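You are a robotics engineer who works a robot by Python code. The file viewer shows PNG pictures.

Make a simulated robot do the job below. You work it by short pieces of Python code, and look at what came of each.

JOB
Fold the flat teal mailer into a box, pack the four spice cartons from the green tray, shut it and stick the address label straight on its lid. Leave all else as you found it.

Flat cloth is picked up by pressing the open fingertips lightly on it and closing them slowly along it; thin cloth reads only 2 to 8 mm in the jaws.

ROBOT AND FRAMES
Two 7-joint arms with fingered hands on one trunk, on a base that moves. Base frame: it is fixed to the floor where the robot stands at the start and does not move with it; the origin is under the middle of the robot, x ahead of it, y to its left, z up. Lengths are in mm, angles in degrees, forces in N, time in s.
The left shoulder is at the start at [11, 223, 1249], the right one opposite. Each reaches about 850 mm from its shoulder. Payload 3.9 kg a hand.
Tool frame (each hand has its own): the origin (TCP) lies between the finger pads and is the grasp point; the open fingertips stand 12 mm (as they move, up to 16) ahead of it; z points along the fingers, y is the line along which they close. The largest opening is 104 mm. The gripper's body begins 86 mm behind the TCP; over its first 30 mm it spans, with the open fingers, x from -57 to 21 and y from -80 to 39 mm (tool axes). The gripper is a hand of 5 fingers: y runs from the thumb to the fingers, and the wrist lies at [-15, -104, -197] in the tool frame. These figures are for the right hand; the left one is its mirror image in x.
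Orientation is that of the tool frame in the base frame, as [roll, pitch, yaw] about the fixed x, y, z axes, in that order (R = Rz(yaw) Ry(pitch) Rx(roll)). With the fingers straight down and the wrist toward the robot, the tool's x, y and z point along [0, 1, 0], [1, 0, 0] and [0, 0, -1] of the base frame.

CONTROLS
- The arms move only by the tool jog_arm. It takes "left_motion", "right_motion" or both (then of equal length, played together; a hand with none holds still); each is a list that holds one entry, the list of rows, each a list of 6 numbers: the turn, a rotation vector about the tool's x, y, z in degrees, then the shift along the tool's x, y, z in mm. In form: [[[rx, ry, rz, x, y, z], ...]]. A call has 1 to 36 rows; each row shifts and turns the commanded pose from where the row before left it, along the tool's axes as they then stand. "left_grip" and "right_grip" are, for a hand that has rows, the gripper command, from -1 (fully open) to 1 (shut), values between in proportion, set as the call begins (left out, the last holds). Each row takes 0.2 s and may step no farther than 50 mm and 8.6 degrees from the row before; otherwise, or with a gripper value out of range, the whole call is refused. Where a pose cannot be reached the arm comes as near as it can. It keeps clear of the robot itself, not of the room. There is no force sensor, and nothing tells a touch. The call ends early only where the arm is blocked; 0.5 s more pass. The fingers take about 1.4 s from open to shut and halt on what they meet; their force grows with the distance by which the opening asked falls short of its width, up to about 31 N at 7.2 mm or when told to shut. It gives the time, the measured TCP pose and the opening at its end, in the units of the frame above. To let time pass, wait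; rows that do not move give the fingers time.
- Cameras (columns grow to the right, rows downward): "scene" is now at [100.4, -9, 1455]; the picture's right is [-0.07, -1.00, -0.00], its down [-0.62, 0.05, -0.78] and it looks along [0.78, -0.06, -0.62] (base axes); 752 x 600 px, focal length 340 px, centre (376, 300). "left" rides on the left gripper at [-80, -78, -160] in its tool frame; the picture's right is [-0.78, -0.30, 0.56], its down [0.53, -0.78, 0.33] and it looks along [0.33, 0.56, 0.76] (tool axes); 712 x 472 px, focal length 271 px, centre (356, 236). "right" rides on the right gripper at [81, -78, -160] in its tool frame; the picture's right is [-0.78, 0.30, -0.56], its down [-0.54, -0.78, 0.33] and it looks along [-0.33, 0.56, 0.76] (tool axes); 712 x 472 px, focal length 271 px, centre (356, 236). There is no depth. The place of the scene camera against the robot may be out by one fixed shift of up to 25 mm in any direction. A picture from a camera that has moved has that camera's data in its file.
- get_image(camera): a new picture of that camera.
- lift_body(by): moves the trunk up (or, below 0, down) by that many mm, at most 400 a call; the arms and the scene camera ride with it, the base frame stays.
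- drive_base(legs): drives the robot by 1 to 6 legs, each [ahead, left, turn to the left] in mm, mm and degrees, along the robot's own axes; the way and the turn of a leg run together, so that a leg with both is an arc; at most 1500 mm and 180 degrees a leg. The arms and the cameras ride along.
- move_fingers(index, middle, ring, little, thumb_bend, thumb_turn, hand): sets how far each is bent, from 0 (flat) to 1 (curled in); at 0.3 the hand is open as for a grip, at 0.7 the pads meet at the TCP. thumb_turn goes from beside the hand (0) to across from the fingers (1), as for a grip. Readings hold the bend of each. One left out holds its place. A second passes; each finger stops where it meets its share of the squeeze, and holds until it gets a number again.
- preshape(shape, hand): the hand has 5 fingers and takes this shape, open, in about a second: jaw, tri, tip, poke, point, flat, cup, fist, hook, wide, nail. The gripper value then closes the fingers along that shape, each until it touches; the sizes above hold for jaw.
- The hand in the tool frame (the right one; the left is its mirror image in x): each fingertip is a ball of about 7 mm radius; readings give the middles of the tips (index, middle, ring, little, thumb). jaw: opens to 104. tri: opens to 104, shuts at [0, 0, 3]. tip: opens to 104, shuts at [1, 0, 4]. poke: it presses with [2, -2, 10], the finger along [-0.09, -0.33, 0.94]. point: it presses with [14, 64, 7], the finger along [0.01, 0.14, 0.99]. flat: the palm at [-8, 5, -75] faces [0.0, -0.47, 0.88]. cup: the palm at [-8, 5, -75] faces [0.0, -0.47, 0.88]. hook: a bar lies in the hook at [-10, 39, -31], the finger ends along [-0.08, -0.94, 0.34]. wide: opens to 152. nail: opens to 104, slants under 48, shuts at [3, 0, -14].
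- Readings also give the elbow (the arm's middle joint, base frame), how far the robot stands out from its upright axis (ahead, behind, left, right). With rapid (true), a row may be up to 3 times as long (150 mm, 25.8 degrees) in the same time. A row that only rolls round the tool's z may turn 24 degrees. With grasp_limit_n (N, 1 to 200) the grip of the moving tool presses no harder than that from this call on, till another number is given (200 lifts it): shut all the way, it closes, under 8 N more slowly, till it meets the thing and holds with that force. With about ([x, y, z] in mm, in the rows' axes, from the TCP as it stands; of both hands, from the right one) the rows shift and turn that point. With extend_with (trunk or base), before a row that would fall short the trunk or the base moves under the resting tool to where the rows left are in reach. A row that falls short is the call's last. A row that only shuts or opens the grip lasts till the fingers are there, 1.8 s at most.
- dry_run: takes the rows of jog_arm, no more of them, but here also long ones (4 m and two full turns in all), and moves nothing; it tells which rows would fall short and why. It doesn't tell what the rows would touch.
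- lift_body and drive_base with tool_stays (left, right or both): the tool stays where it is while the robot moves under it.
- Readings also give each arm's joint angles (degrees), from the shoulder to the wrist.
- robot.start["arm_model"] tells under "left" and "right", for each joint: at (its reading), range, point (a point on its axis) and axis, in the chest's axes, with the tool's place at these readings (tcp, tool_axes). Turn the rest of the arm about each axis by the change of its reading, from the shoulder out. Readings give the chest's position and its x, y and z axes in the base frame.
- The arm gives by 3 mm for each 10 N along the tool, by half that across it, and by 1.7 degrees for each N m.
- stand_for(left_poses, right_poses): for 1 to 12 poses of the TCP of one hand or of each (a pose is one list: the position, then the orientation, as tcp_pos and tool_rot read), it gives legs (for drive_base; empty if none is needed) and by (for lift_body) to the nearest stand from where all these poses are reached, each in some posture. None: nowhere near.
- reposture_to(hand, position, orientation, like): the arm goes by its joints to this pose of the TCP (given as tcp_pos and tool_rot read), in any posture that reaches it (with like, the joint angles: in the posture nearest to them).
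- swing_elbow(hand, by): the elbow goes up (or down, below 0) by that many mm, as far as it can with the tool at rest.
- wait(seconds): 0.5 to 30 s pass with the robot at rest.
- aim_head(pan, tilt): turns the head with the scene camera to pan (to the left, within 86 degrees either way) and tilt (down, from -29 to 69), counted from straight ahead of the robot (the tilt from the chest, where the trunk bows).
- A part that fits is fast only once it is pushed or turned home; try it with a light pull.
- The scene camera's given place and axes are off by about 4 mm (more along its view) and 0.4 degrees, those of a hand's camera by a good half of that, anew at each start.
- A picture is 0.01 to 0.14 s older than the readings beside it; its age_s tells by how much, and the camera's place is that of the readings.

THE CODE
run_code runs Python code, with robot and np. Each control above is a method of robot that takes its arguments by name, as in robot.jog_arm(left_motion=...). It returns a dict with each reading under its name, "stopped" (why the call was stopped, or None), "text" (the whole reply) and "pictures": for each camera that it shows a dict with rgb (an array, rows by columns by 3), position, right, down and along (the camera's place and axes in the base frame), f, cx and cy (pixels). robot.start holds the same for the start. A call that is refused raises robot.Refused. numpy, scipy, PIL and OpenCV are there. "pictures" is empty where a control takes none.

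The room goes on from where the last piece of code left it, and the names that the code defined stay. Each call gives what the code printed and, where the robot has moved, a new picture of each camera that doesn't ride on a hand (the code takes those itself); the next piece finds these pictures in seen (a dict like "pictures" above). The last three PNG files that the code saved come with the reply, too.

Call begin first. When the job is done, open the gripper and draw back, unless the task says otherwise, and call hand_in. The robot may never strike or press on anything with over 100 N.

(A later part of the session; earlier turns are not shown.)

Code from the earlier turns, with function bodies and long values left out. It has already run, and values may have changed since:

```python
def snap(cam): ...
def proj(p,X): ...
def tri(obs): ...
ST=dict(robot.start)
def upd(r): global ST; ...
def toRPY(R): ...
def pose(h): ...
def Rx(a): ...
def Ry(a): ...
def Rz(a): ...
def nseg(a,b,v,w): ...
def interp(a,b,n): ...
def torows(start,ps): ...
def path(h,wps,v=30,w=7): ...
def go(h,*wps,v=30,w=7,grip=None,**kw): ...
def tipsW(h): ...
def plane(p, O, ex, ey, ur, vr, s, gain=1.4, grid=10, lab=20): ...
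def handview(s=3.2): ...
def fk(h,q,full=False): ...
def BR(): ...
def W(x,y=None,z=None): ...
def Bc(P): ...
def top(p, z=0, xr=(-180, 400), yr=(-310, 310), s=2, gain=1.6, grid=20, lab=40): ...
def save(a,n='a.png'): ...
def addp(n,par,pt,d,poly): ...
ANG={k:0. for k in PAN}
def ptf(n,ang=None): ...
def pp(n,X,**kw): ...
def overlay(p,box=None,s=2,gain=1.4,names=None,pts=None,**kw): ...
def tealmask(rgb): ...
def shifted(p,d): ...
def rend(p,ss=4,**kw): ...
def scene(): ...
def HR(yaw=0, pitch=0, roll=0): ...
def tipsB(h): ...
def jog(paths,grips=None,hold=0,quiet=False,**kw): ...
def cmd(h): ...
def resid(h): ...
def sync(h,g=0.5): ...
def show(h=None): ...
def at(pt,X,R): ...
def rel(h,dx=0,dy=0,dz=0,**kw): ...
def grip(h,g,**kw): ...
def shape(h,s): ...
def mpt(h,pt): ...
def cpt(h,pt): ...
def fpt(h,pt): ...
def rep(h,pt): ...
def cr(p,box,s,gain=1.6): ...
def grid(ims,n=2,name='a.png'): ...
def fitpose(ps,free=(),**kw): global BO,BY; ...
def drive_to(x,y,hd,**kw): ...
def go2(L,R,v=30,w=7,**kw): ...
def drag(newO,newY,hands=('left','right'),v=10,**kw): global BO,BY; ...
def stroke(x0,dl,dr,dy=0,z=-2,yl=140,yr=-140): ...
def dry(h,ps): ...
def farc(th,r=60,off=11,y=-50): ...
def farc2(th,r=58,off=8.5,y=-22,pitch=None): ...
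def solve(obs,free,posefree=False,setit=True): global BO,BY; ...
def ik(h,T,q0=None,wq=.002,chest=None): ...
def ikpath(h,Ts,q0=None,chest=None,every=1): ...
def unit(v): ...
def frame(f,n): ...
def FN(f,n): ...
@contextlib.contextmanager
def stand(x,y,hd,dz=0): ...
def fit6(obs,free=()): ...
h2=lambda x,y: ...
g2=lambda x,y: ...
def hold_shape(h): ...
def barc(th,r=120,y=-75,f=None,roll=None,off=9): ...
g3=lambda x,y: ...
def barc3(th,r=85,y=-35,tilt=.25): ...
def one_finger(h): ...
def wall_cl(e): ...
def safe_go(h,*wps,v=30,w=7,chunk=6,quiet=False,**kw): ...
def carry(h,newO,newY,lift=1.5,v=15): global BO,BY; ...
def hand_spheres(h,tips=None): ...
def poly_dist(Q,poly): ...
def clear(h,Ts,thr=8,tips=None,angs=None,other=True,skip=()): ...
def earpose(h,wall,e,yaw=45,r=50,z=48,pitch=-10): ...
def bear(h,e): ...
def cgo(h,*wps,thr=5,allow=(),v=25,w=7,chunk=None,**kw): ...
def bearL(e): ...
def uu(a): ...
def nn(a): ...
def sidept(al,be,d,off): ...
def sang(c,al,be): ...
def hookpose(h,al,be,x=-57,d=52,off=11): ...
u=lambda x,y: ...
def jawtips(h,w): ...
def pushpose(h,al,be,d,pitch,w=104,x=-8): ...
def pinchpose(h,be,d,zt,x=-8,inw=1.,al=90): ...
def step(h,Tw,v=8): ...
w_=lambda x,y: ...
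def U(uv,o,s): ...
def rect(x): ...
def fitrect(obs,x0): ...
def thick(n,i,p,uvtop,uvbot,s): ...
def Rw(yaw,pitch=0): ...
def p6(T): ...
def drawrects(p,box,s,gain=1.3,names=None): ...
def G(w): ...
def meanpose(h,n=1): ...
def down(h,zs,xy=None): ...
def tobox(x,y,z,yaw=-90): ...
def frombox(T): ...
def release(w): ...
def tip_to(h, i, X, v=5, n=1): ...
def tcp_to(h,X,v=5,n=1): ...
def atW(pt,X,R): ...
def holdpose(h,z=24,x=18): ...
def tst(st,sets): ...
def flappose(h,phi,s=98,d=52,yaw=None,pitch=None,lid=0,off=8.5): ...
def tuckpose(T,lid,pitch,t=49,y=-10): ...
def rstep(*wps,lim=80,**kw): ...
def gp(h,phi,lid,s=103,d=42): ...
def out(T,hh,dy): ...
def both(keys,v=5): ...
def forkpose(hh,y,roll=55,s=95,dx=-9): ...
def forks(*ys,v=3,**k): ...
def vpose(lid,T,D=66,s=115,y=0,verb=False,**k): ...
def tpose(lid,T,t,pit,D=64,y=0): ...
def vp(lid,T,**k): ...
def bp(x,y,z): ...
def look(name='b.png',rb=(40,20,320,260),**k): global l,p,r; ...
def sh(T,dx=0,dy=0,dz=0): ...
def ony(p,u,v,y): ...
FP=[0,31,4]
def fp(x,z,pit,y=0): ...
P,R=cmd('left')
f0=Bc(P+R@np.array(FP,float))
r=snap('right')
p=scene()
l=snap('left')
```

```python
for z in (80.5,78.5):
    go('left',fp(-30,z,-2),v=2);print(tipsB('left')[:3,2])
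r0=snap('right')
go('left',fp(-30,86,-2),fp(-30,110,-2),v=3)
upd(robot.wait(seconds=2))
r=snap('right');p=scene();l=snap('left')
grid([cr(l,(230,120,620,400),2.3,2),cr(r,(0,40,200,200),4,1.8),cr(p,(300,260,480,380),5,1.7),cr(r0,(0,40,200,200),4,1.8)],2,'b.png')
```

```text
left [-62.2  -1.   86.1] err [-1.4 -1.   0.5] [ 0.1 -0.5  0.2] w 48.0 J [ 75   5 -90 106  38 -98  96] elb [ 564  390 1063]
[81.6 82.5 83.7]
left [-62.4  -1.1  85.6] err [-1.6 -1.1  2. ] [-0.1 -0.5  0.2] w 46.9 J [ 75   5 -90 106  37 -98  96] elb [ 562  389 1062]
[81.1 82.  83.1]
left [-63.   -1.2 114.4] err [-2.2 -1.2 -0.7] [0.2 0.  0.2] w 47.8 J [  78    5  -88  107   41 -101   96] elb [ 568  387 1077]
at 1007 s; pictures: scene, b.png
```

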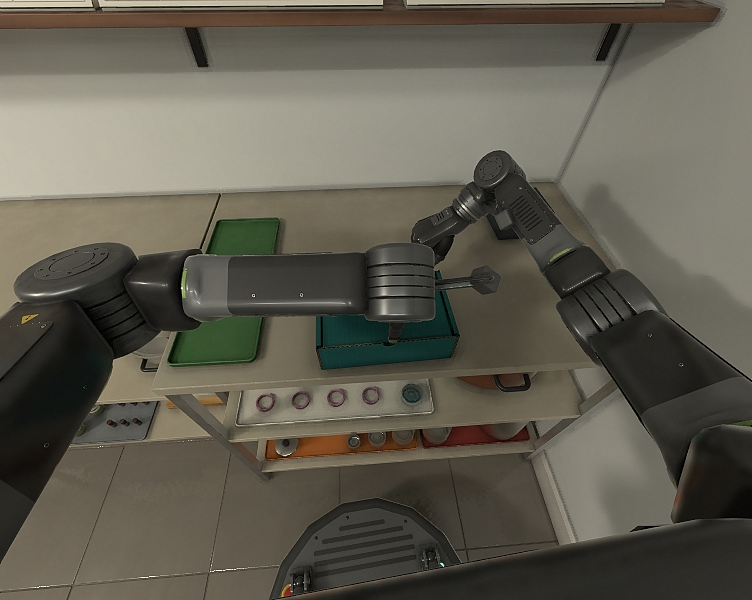

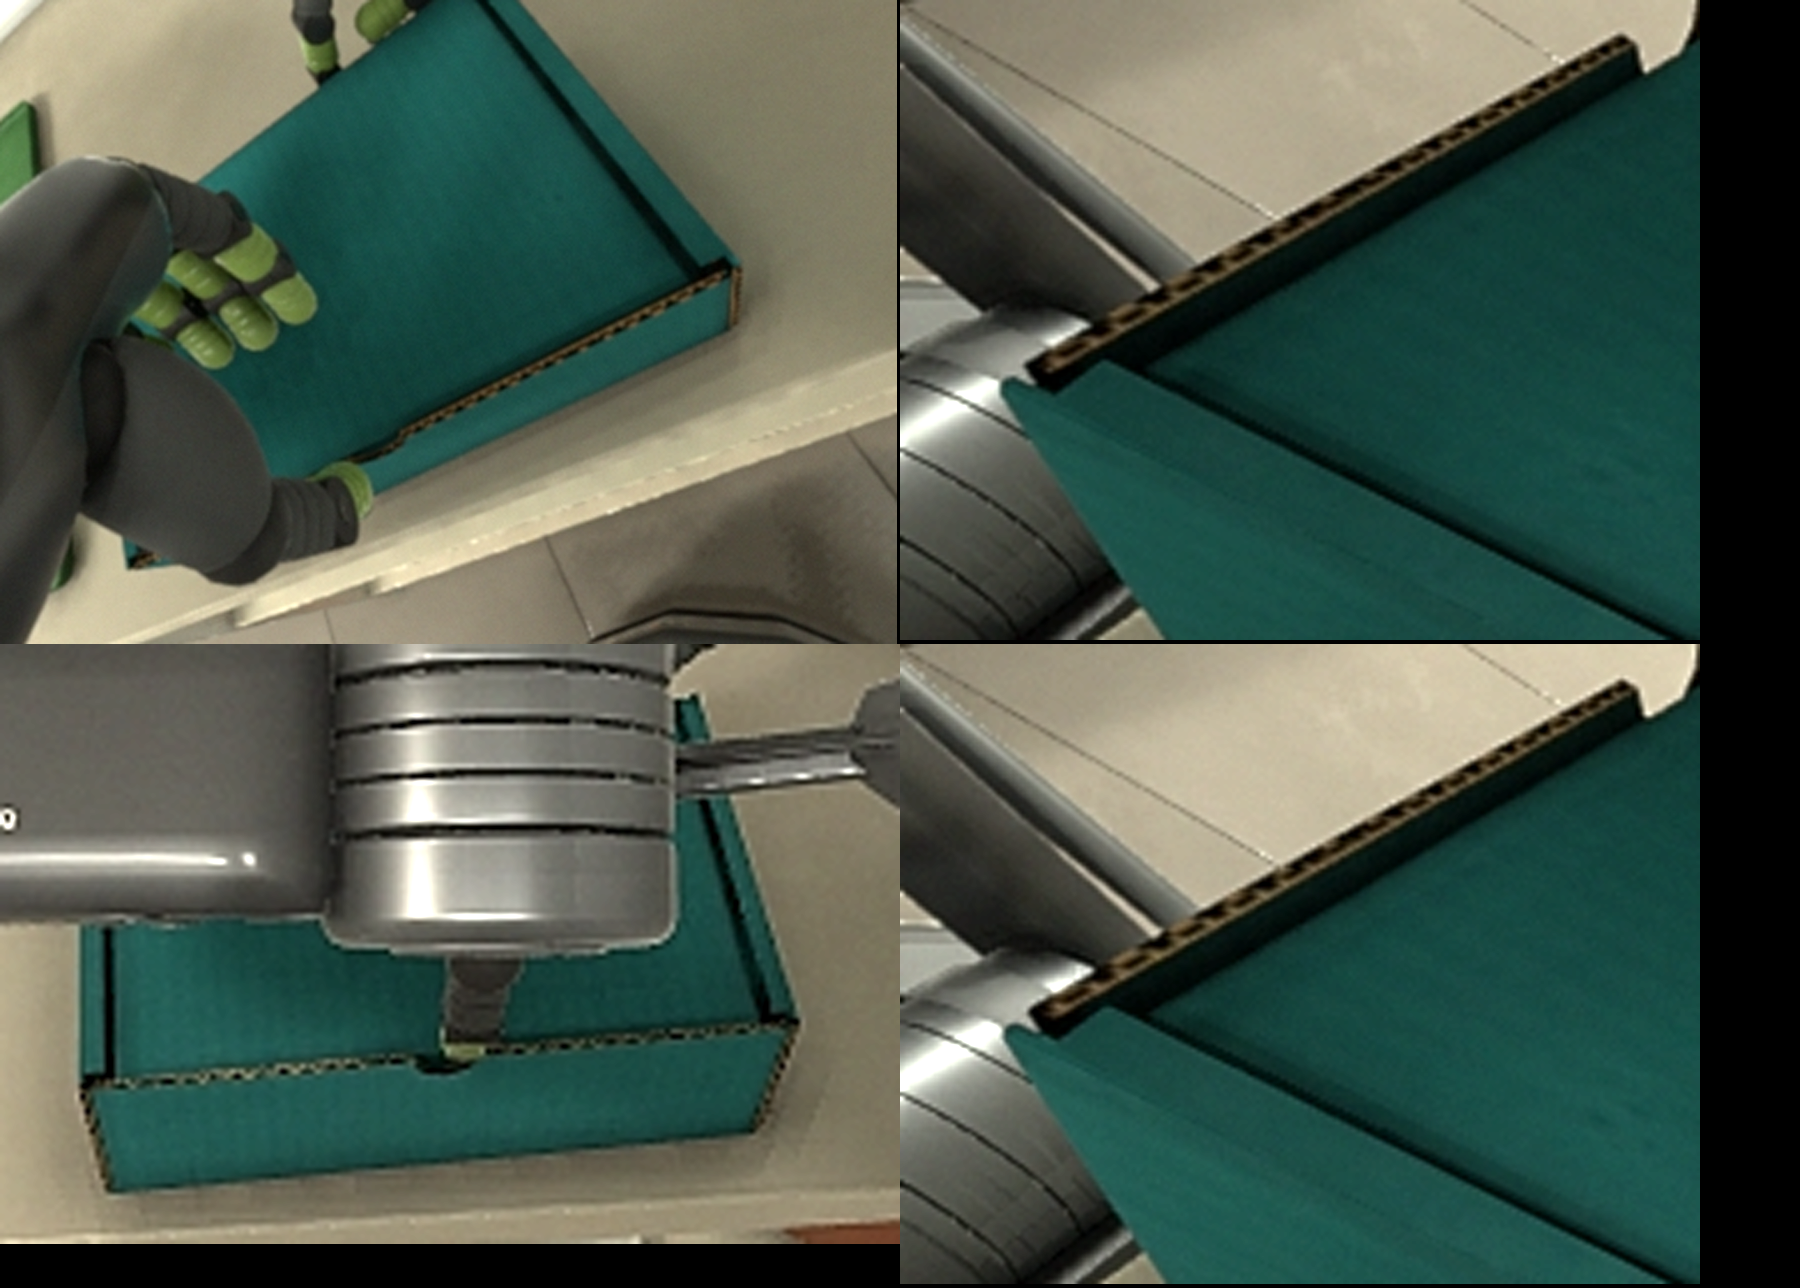

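```python
ANG.update(lid=90,T=90,Wl=91,Wr=91,B=90,F=90)
go('right',cmd('right')[0]+BR()@[8,0,0],cmd('right')[0]+BR()@[10,-5,90],v=15)
go('left',(W(-60,60,170),HR(-10,5)),(W(-60,260,190),HR(-40,10)),v=30)
upd(robot.swing_elbow(hand='left',by=-120))
rstep((W(40,-150,190),HR(60,10)),(W(30,-230,190),HR(25,15)),v=25)
shape('right','tri')
upd(robot.aim_head(pan=-22,tilt=40))
p=scene();r=snap('right');P5,R5=p,r
fitpose([p])
grid([overlay(p,(150,170,560,420),2.2),cr(r,(0,0,712,472),1.3,1.3)],2,'b.png')
```

```text
right [ 104.9 -111.7  136.1] err [-0.3 -2.  -2.2] [ 0.2  0.1 -0.1] w 0.2 J [  68   24  -34   51   84 -100  -66] elb [ 502 -187 1044]
left [-64.6 263.5 191.6] err [-4.6  3.5  1.6] [-0.2 -0.2 -0. ] w 47.8 J [ 83  73 -81 133  69 -48  26] elb [ 380  694 1143]
swing 77 132
right [  31.7 -229.5  191.1] err [1.7 0.5 1.1] [ 0.1  0.  -0. ] w 0.2 J [ 25  40   6 115  57 -83  -6] elb [ 326 -268  938]
fit [667.1  63.2 785. ] -4.71 {} 1538
at 1020 s; pictures: scene, b.png
```

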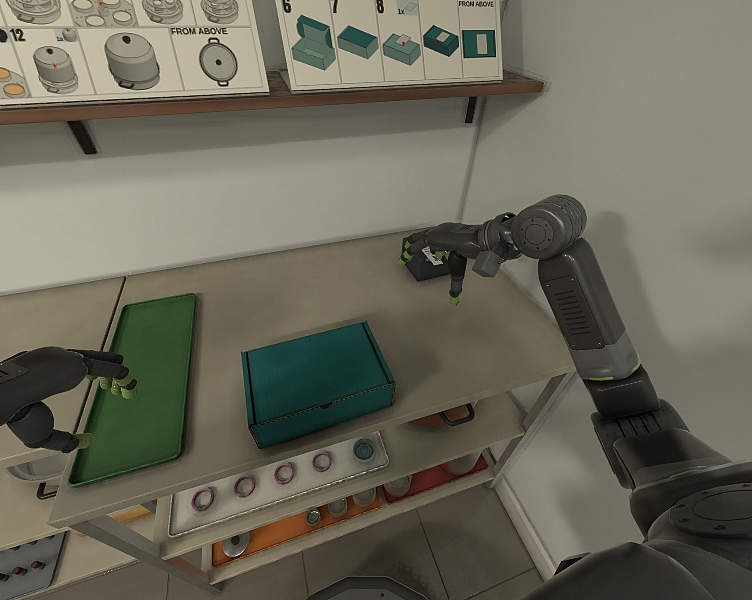

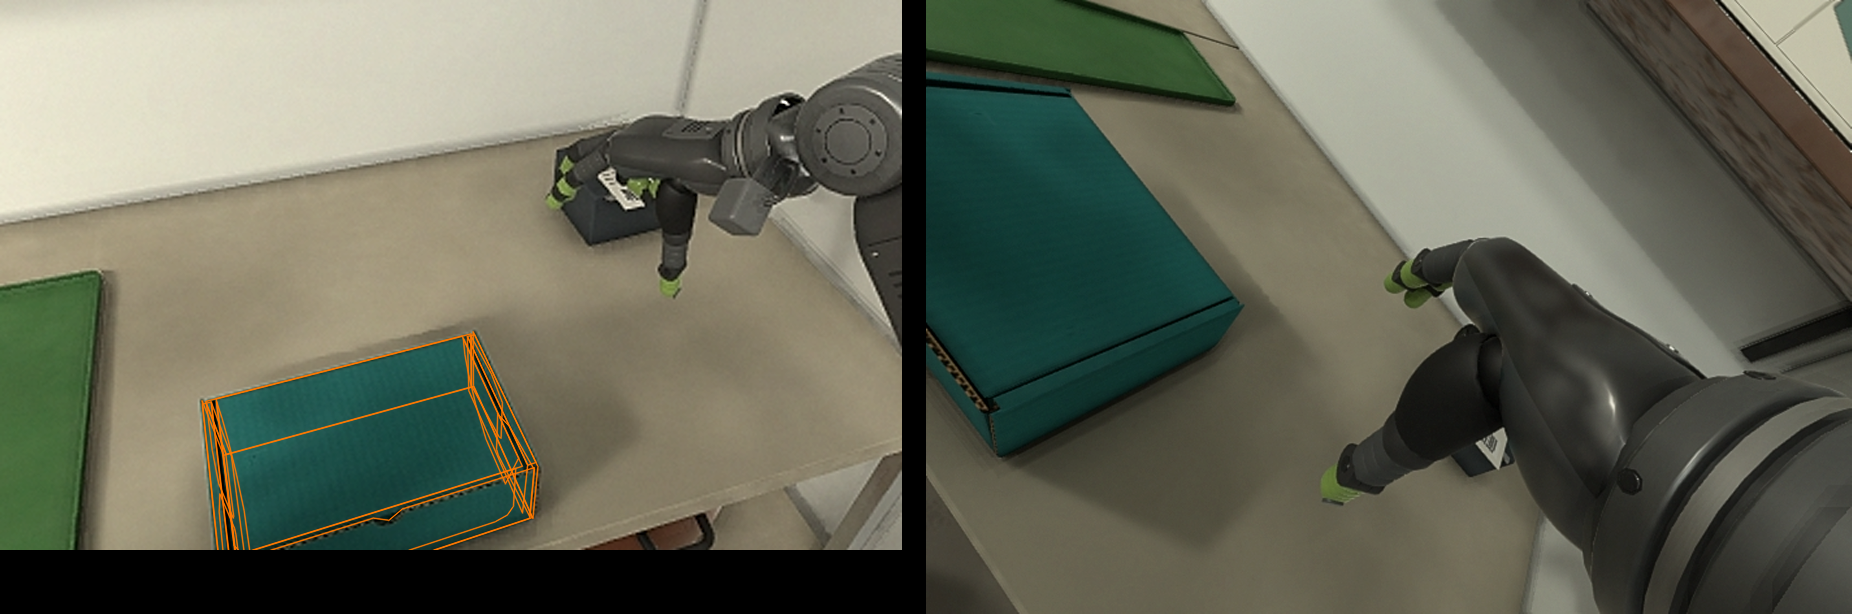

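```python
Tg=(np.array([852,-334,857.]),Rw(-4,62));Tp=(np.array([740,-325,885.]),Rw(-4,62))
wp=[(np.array([690,-240,940.]),Rw(5,40)),Tp]
ikpath('right',path('right',wp+[Tg],30,8),every=3)
rstep(*wp,v=25)
grip('right',G(36))
upd(robot.aim_head(pan=-33,tilt=36))
p=scene();r=snap('right');P6,R6=p,r
uv=proj(p,np.array([900,-340,850.]));print(uv)
x,y=int(uv[0]),int(uv[1]);bx6=(x-70,y-55,x+70,y+55)
grid([cr(p,bx6,6,1.3),cr(r,(0,0,712,472),1.4,1.3)],2,'b.png');print(bx6)
```

```text
0 [ 18  38  13 116  55 -75  -9] e0.0 elb [ 298 -258  917] wrist [-111 -322  327]
3 [  3  26  25 116  53 -51 -21] e0.0 elb [ 236 -200  868] wrist [-153 -350  239]
6 [  5  19  28  96  83 -29 -62] e0.0 elb [ 249 -165  853] wrist [-130 -387  136]
9 [ 22  13  34  73  98 -35 -94] e0.0 elb [ 337 -138  864] wrist [ -62 -399   87]
11 [  34   13   35   54  102  -38 -108] e0.0 elb [ 395 -144  895] wrist [  -6 -398   73]
right [ 102.5 -380.9  100.1] err [-2.1  0.   0.1] [-0.3 -0.1  0. ] w 101.5 J [  8  17  30  87 103 -29 -86] elb [ 265 -154  854]
right [ 102.1 -380.9  100.3] err [-2.5 -0.   0.3] [-0.4 -0.  -0. ] w 33.0 J [  8  17  30  88 102 -28 -85] elb [ 265 -154  854]
[372.2 275.1]
(302, 220, 442, 330)
at 1026 s; pictures: scene, b.png
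```

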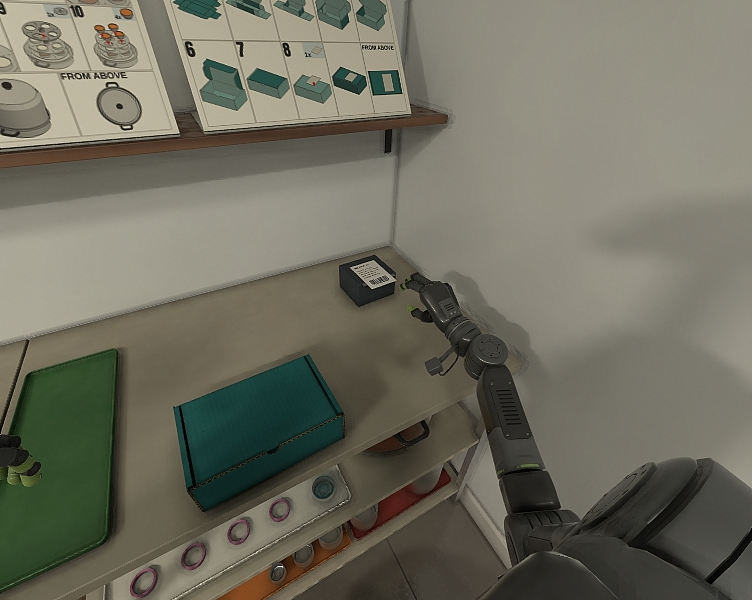

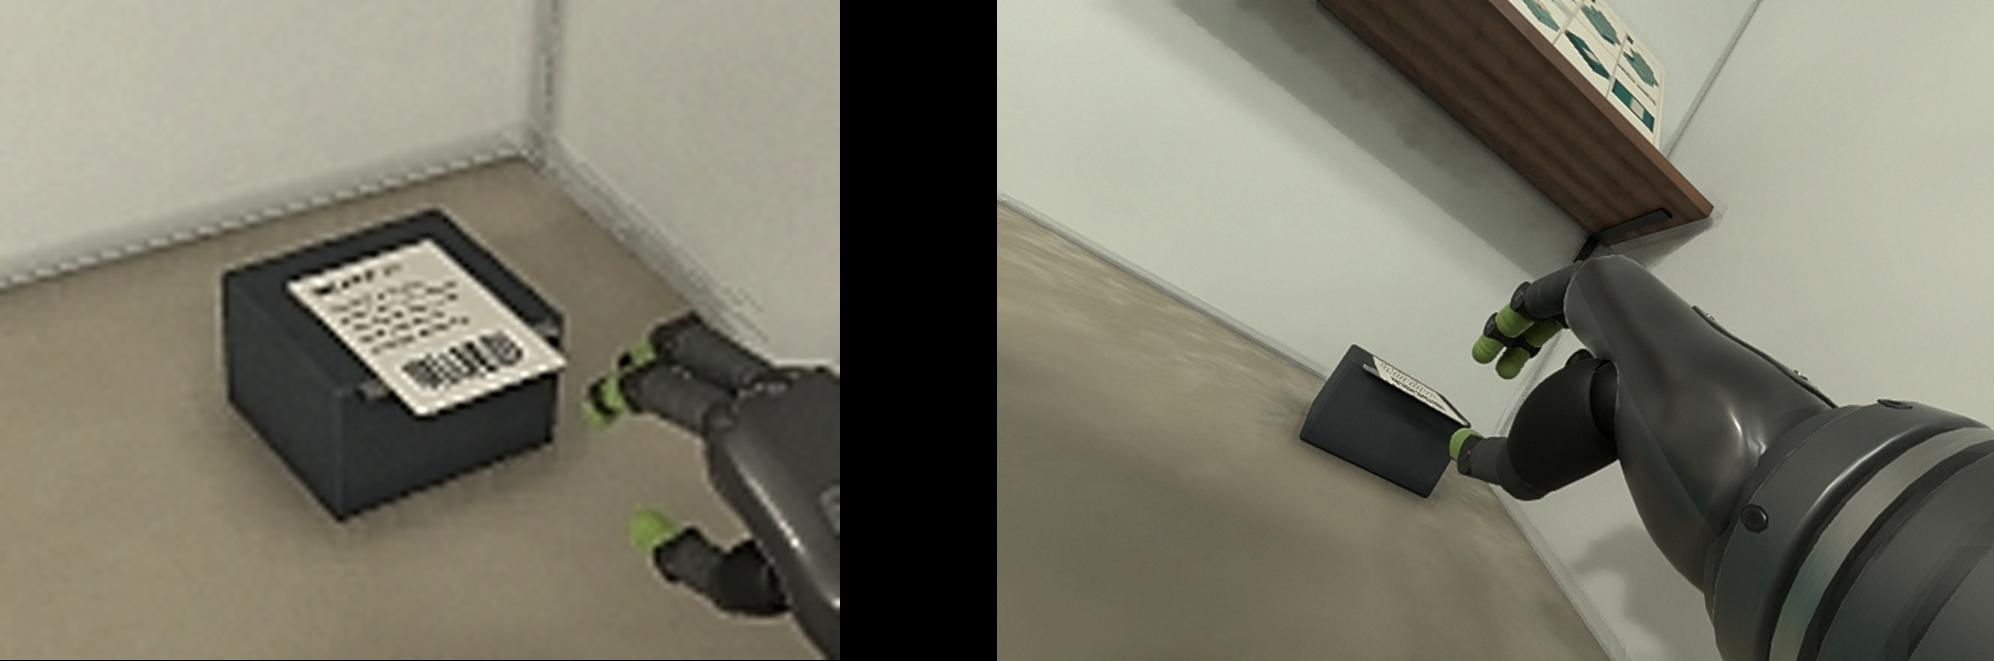

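```python
safe_go('right',np.array([780,-345,895.]),v=15)
r=snap('right');R7=r
uv=proj(r,np.array([880,-340,845.]));x,y=int(uv[0]),int(uv[1]);bx7=(x-110,y-80,x+100,y+90);print(bx7)
save(cr(r,bx7,6,1.7),'b.png')
save(cr(R6,(205,235,345,365),8,1.7),'c.png')
save(cr(P6,(275,35,410,125),9,1.2),'a.png')
```

```text
right [ 146.  -400.2  109.6] err [-0.1 -2.6 -0.4] [-0.3  0.1  0.1] w 35.3 J [ 17  20  28  78 102 -30 -88] elb [ 310 -173  869]
(171, 218, 381, 388)
at 1028 s; pictures: scene, b.png, c.png, a.png
```

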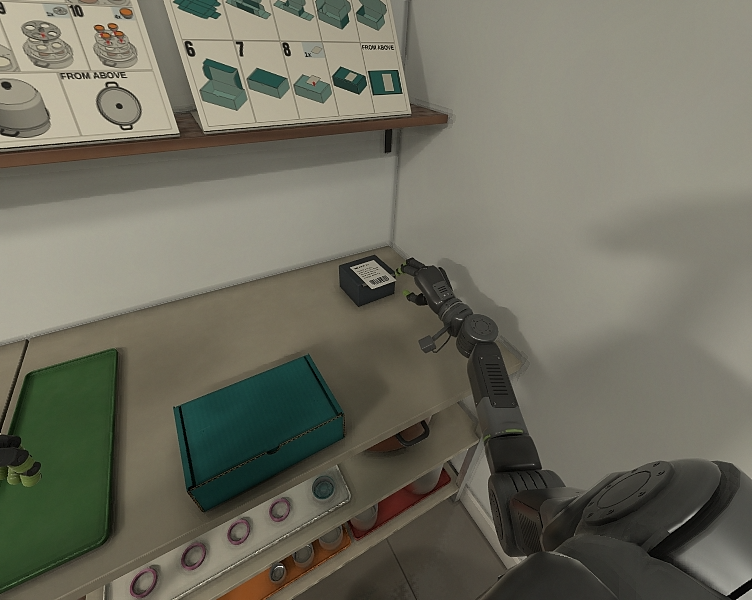

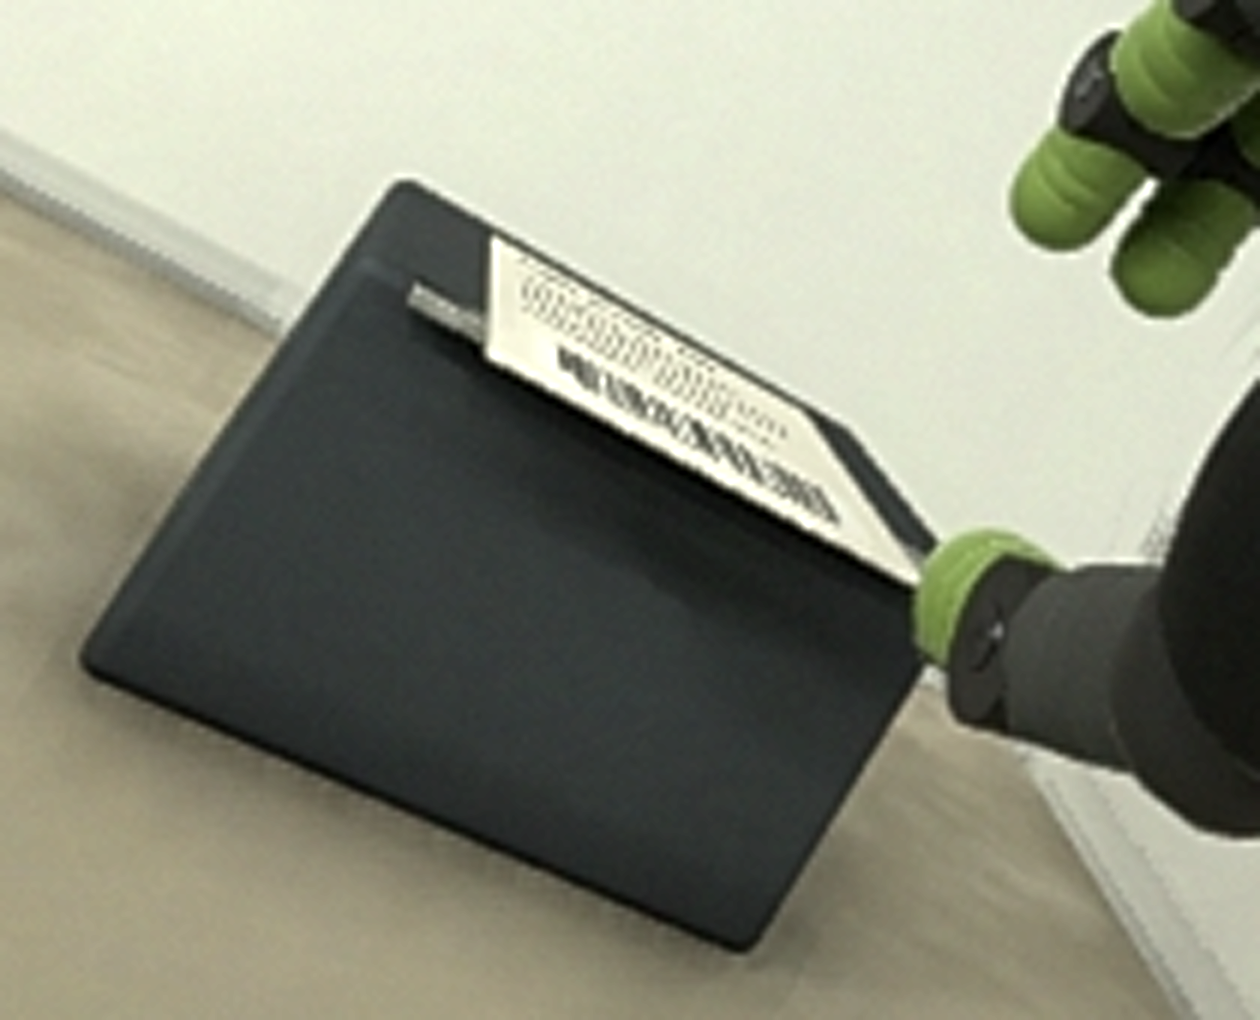

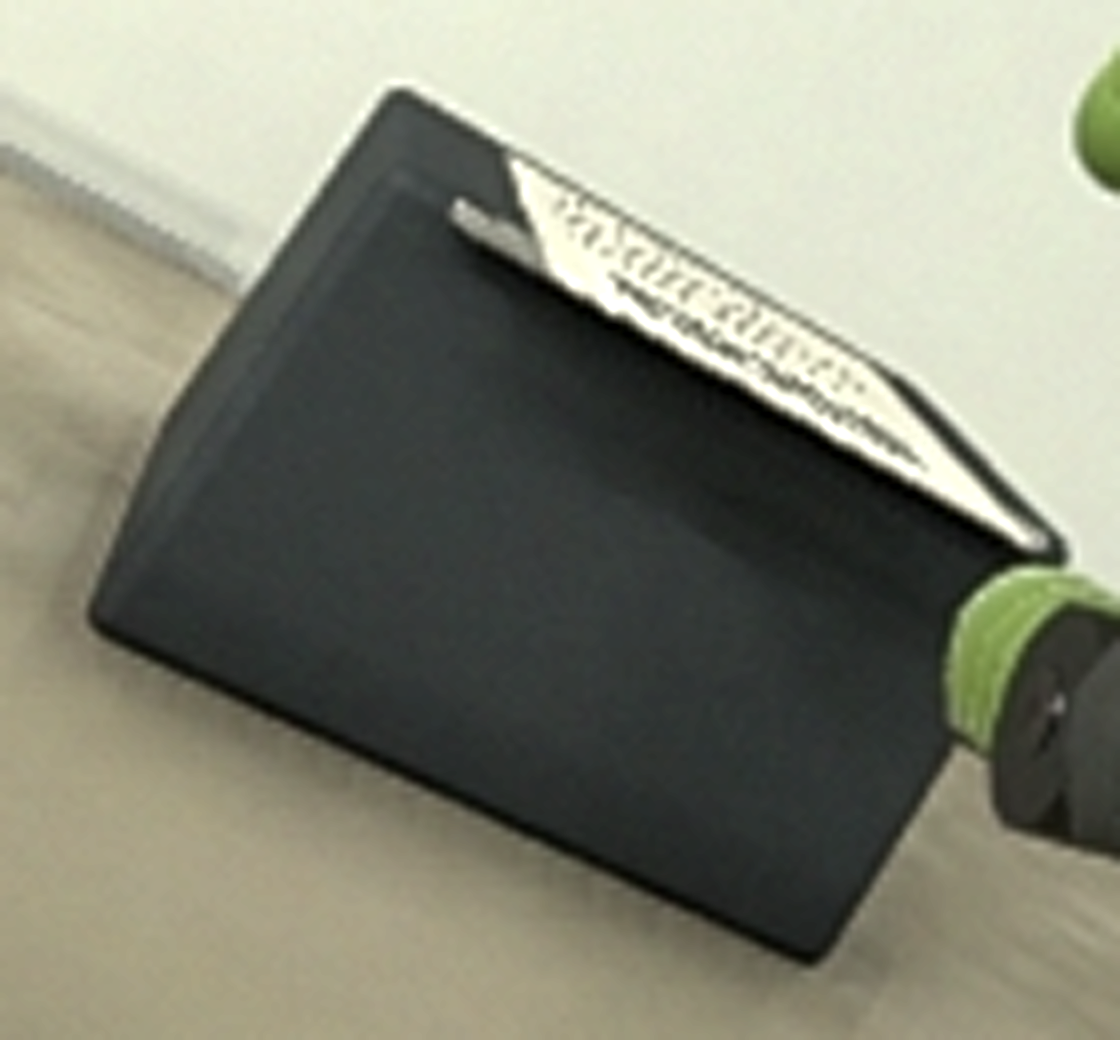

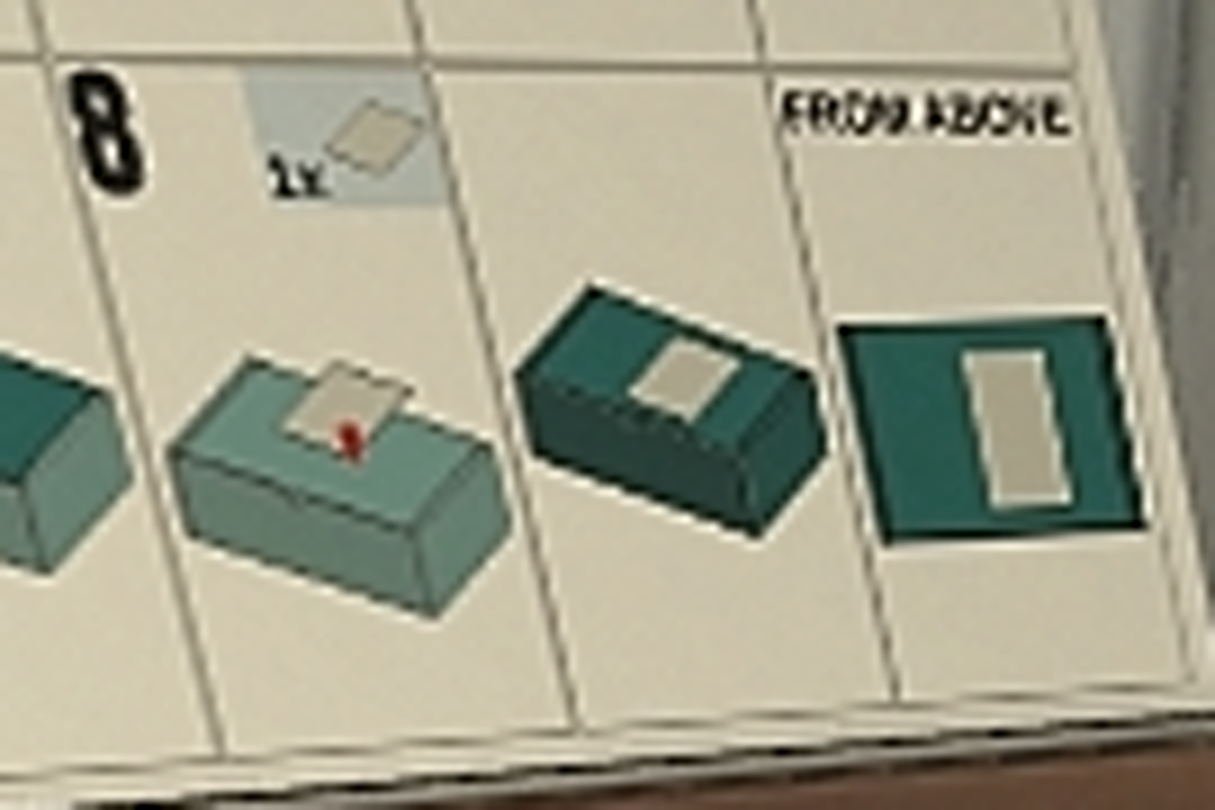

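```python
A=lambda uv:(P6,*U(uv,(302,220),6));B_=lambda uv:(R6,*U(uv,(205,235),8));C_=lambda uv:(R7,*U(uv,(171,218),6))
for nm,o in [('far-left',[A((285,283)),B_((507,152)),C_((492,234))]),('far-right',[A((430,238)),B_((886,372)),C_((800,407))]),('near-right',[A((567,363)),B_((1045,548))]),('near-left',[A((420,417)),B_((552,278)),C_((485,356))]),('bar',[A((362,392)),B_((452,215)),C_((410,298))]),('disp top',[A((337,392)),B_((390,178)),C_((362,258))]),('disp bot',[A((340,521)),B_((88,625)),C_((78,665))]),('disp botR',[A((553,440)),B_((818,968)),C_((750,957))])]:
    print(nm,*tri(o))
ob=[(P6,(302,220),6,[(285,283),(430,238),(567,363),(420,417)]),(R6,(205,235),8,[(507,152),(886,372),(1045,548),(552,278)]),(R7,(171,218),6,[(492,234),(800,407),None,(485,356)])]
LB,e=fitrect(ob,[900,-340,855,-5,120,79]);print(LB,e,rect(LB))
```

```text
far-left [ 957.7 -304.9  857. ] [0.2, 0.6, 0.8]
far-right [ 951.3 -381.7  857.7] [0.1, 2.3, 2.3]
near-right [ 835.1 -371.4  857.9] [0.1, 0.1]
near-left [ 839.7 -296.   857.3] [0.1, 0.6, 0.6]
bar [ 871.2 -287.7  854. ] [0.5, 0.9, 0.4]
disp top [ 877.4 -279.1  854.1] [0.3, 1.4, 1.1]
disp bot [ 874.4 -278.6  785.4] [0.3, 0.8, 1.1]
disp botR [ 867.6 -394.1  785. ] [0.7, 1.2, 0.6]
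[ 896.3 -338.6  857.4   -4.3  115.9   76.2] 0.6106197539643825 [[ 956.9 -305.   857.4]
 [ 951.2 -381.   857.4]
 [ 835.6 -372.3  857.4]
 [ 841.3 -296.2  857.4]]
at 1028 s; pictures: none, as the robot has not moved
```

```python
h='right'
fl=Rz(LB[3])@[1,0,0];PG=LB[:3]-fl*(58-14)
Rg=Rw(LB[3],64);Tg=atW([0,0,3.5],PG,Rg)
safe_go(h,(Tg[0]-fl*45+[0,0,8],Rg),(Tg[0]-fl*30,Rg),v=10)
tcp_to(h,Tg[0]-fl*25,n=1)
safe_go(h,cmd(h)[0]+fl*25,v=5)
print(pose(h)[0]-Tg[0],tipsW(h)[[0,1,4]])
r=snap('right');p=scene()
grid([cr(r,(200,170,450,390),4,1.6),cr(p,(330,235,440,325),8,1.4)],2,'b.png')
```

```text
right [ 183.  -385.6   72.2] err [-1.3 -3.4 -1.7] [-0.1  0.2 -0.2] w 35.3 J [  26   14   33   63  108  -36 -106] elb [ 354 -146  876]
tcp [ 826.4 -332.   859.1] err [ 0.7 -2.1 -1.5] 35.3
right [ 216.  -381.1   75.5] err [ 0.4 -2.5 -0.1] [-0.   0.2 -0.1] w 35.3 J [  32   14   33   55  108  -36 -111] elb [ 389 -145  893]
[1.8 0.8 1.6] [[ 865.6 -327.2  881.3]
 [ 864.3 -344.2  881. ]
 [ 842.4 -333.   836.6]]
at 1032 s; pictures: scene, b.png
```

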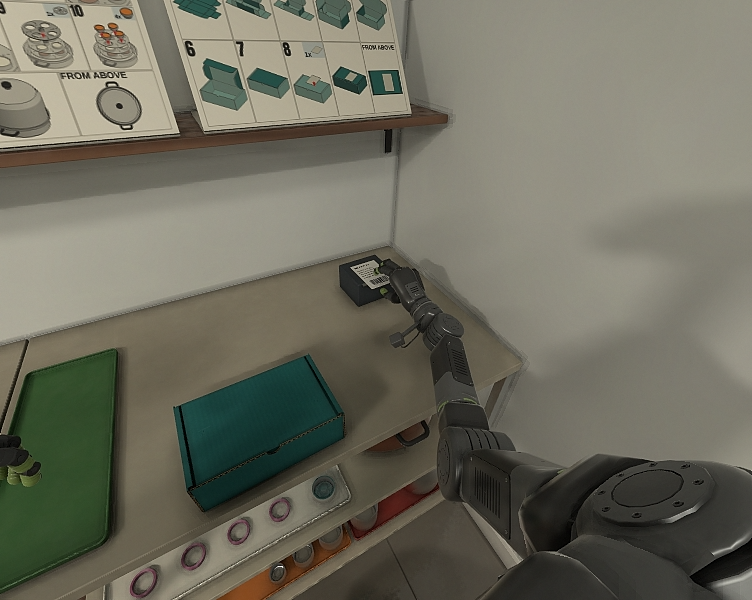

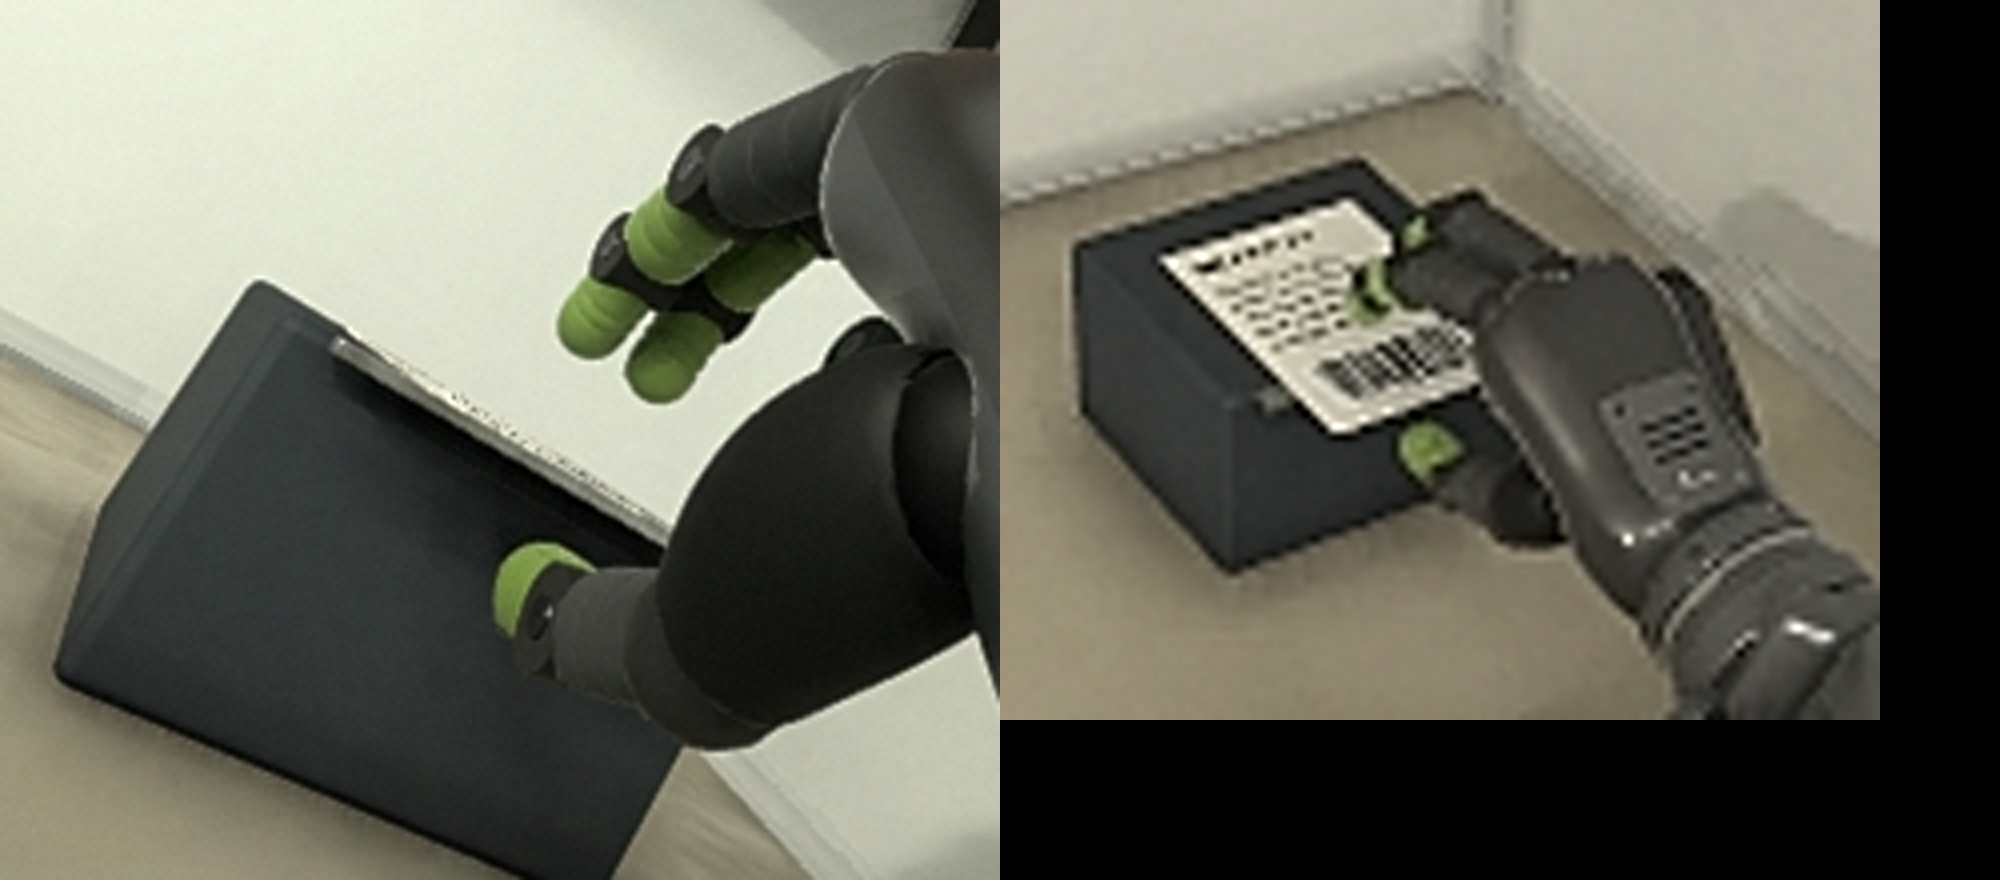

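```python
go(h,cmd(h)[0]+[0,0,-1],v=3,quiet=True)
grip(h,1,grasp_limit_n=7);upd(robot.wait(seconds=1))
print(ST['right_grip_width'],ST['right_fingertips'],tipsW(h)[[0,1,4]])
r=snap('right');p=scene()
grid([cr(r,(200,170,450,390),4,1.6),cr(p,(330,235,440,325),8,1.4)],2,'b.png')
```

```text
right [ 216.1 -380.8   74.5] err [ 0.6 -2.3 -0.1] [-0.1  0.2 -0.2] w 1.3 J [  32   14   33   55  108  -37 -112] elb [ 387 -146  891]
0.0 [[8.9, 5.1, 4.3], [-8.0, 5.9, 2.7], [-24.9, -6.3, -63.9], [-35.6, -7.3, -68.5], [0.5, -8.4, 2.8]] [[ 857.9 -325.5  862.2]
 [ 855.5 -342.3  863.6]
 [ 850.  -333.3  850.7]]
at 1036 s; pictures: scene, b.png
```

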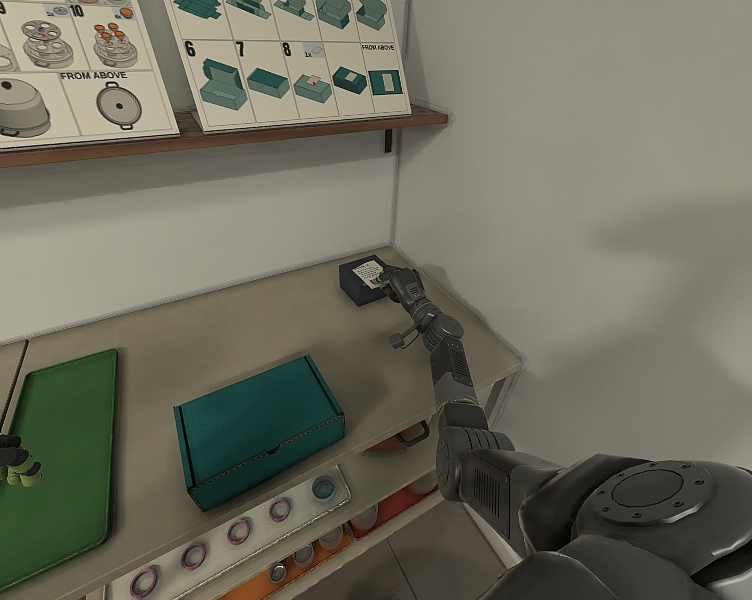

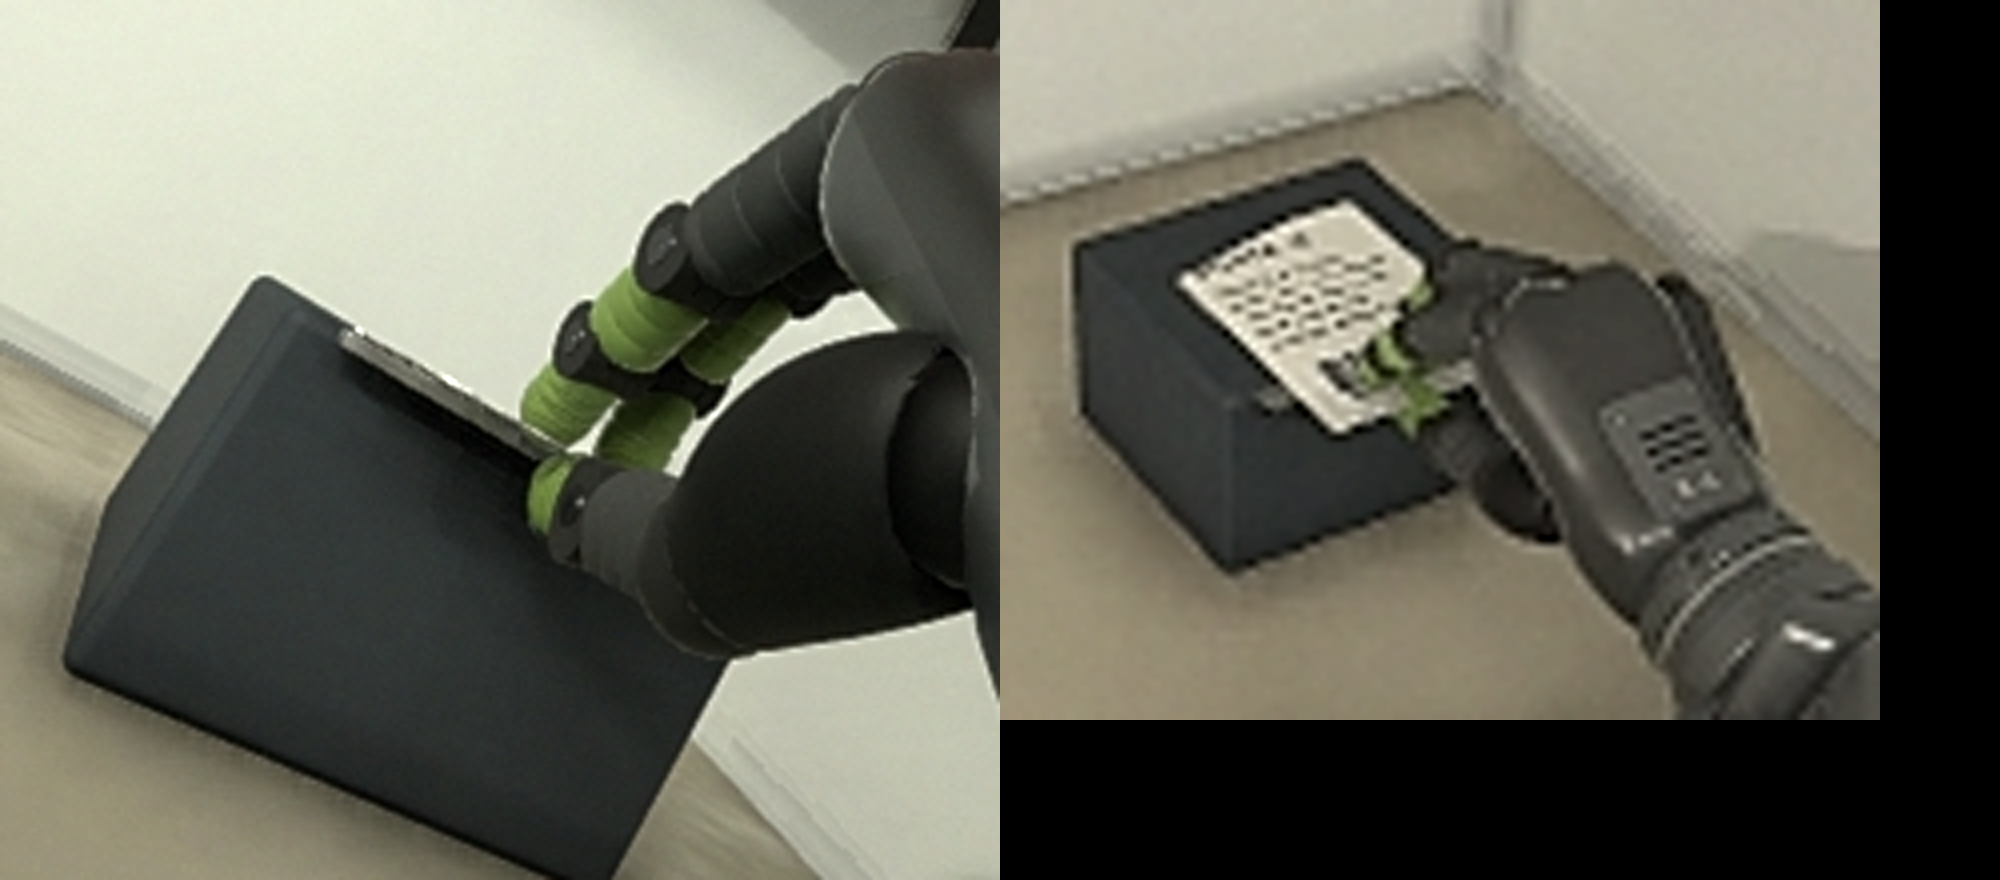

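```python
P=cmd(h)[0].copy()
go(h,P+[-2,0,6],P+[-6,0.4,14],v=2,grasp_limit_n=14)
print(ST['right_grip_width'],ST['right_fingertips'],tipsW(h)[[0,1,4]])
r=snap('right');p=scene()
grid([cr(r,(200,170,450,390),4,1.6),cr(p,(330,235,440,325),8,1.4)],2,'b.png')
```

```text
right [ 209.7 -380.4   87.8] err [ 0.2 -1.7 -0.8] [-0.1  0.2 -0.2] w 0.0 J [  30   15   30   60  108  -34 -107] elb [ 379 -152  889]
0.0 [[8.7, 4.0, 3.4], [-8.3, 5.4, 2.7], [-24.9, -4.1, -66.1], [-37.0, -5.9, -70.2], [0.5, -6.6, 1.7]] [[ 850.3 -324.8  874.9]
 [ 848.9 -341.7  876.5]
 [ 843.5 -332.5  866.1]]
at 1038 s; pictures: scene, b.png
```

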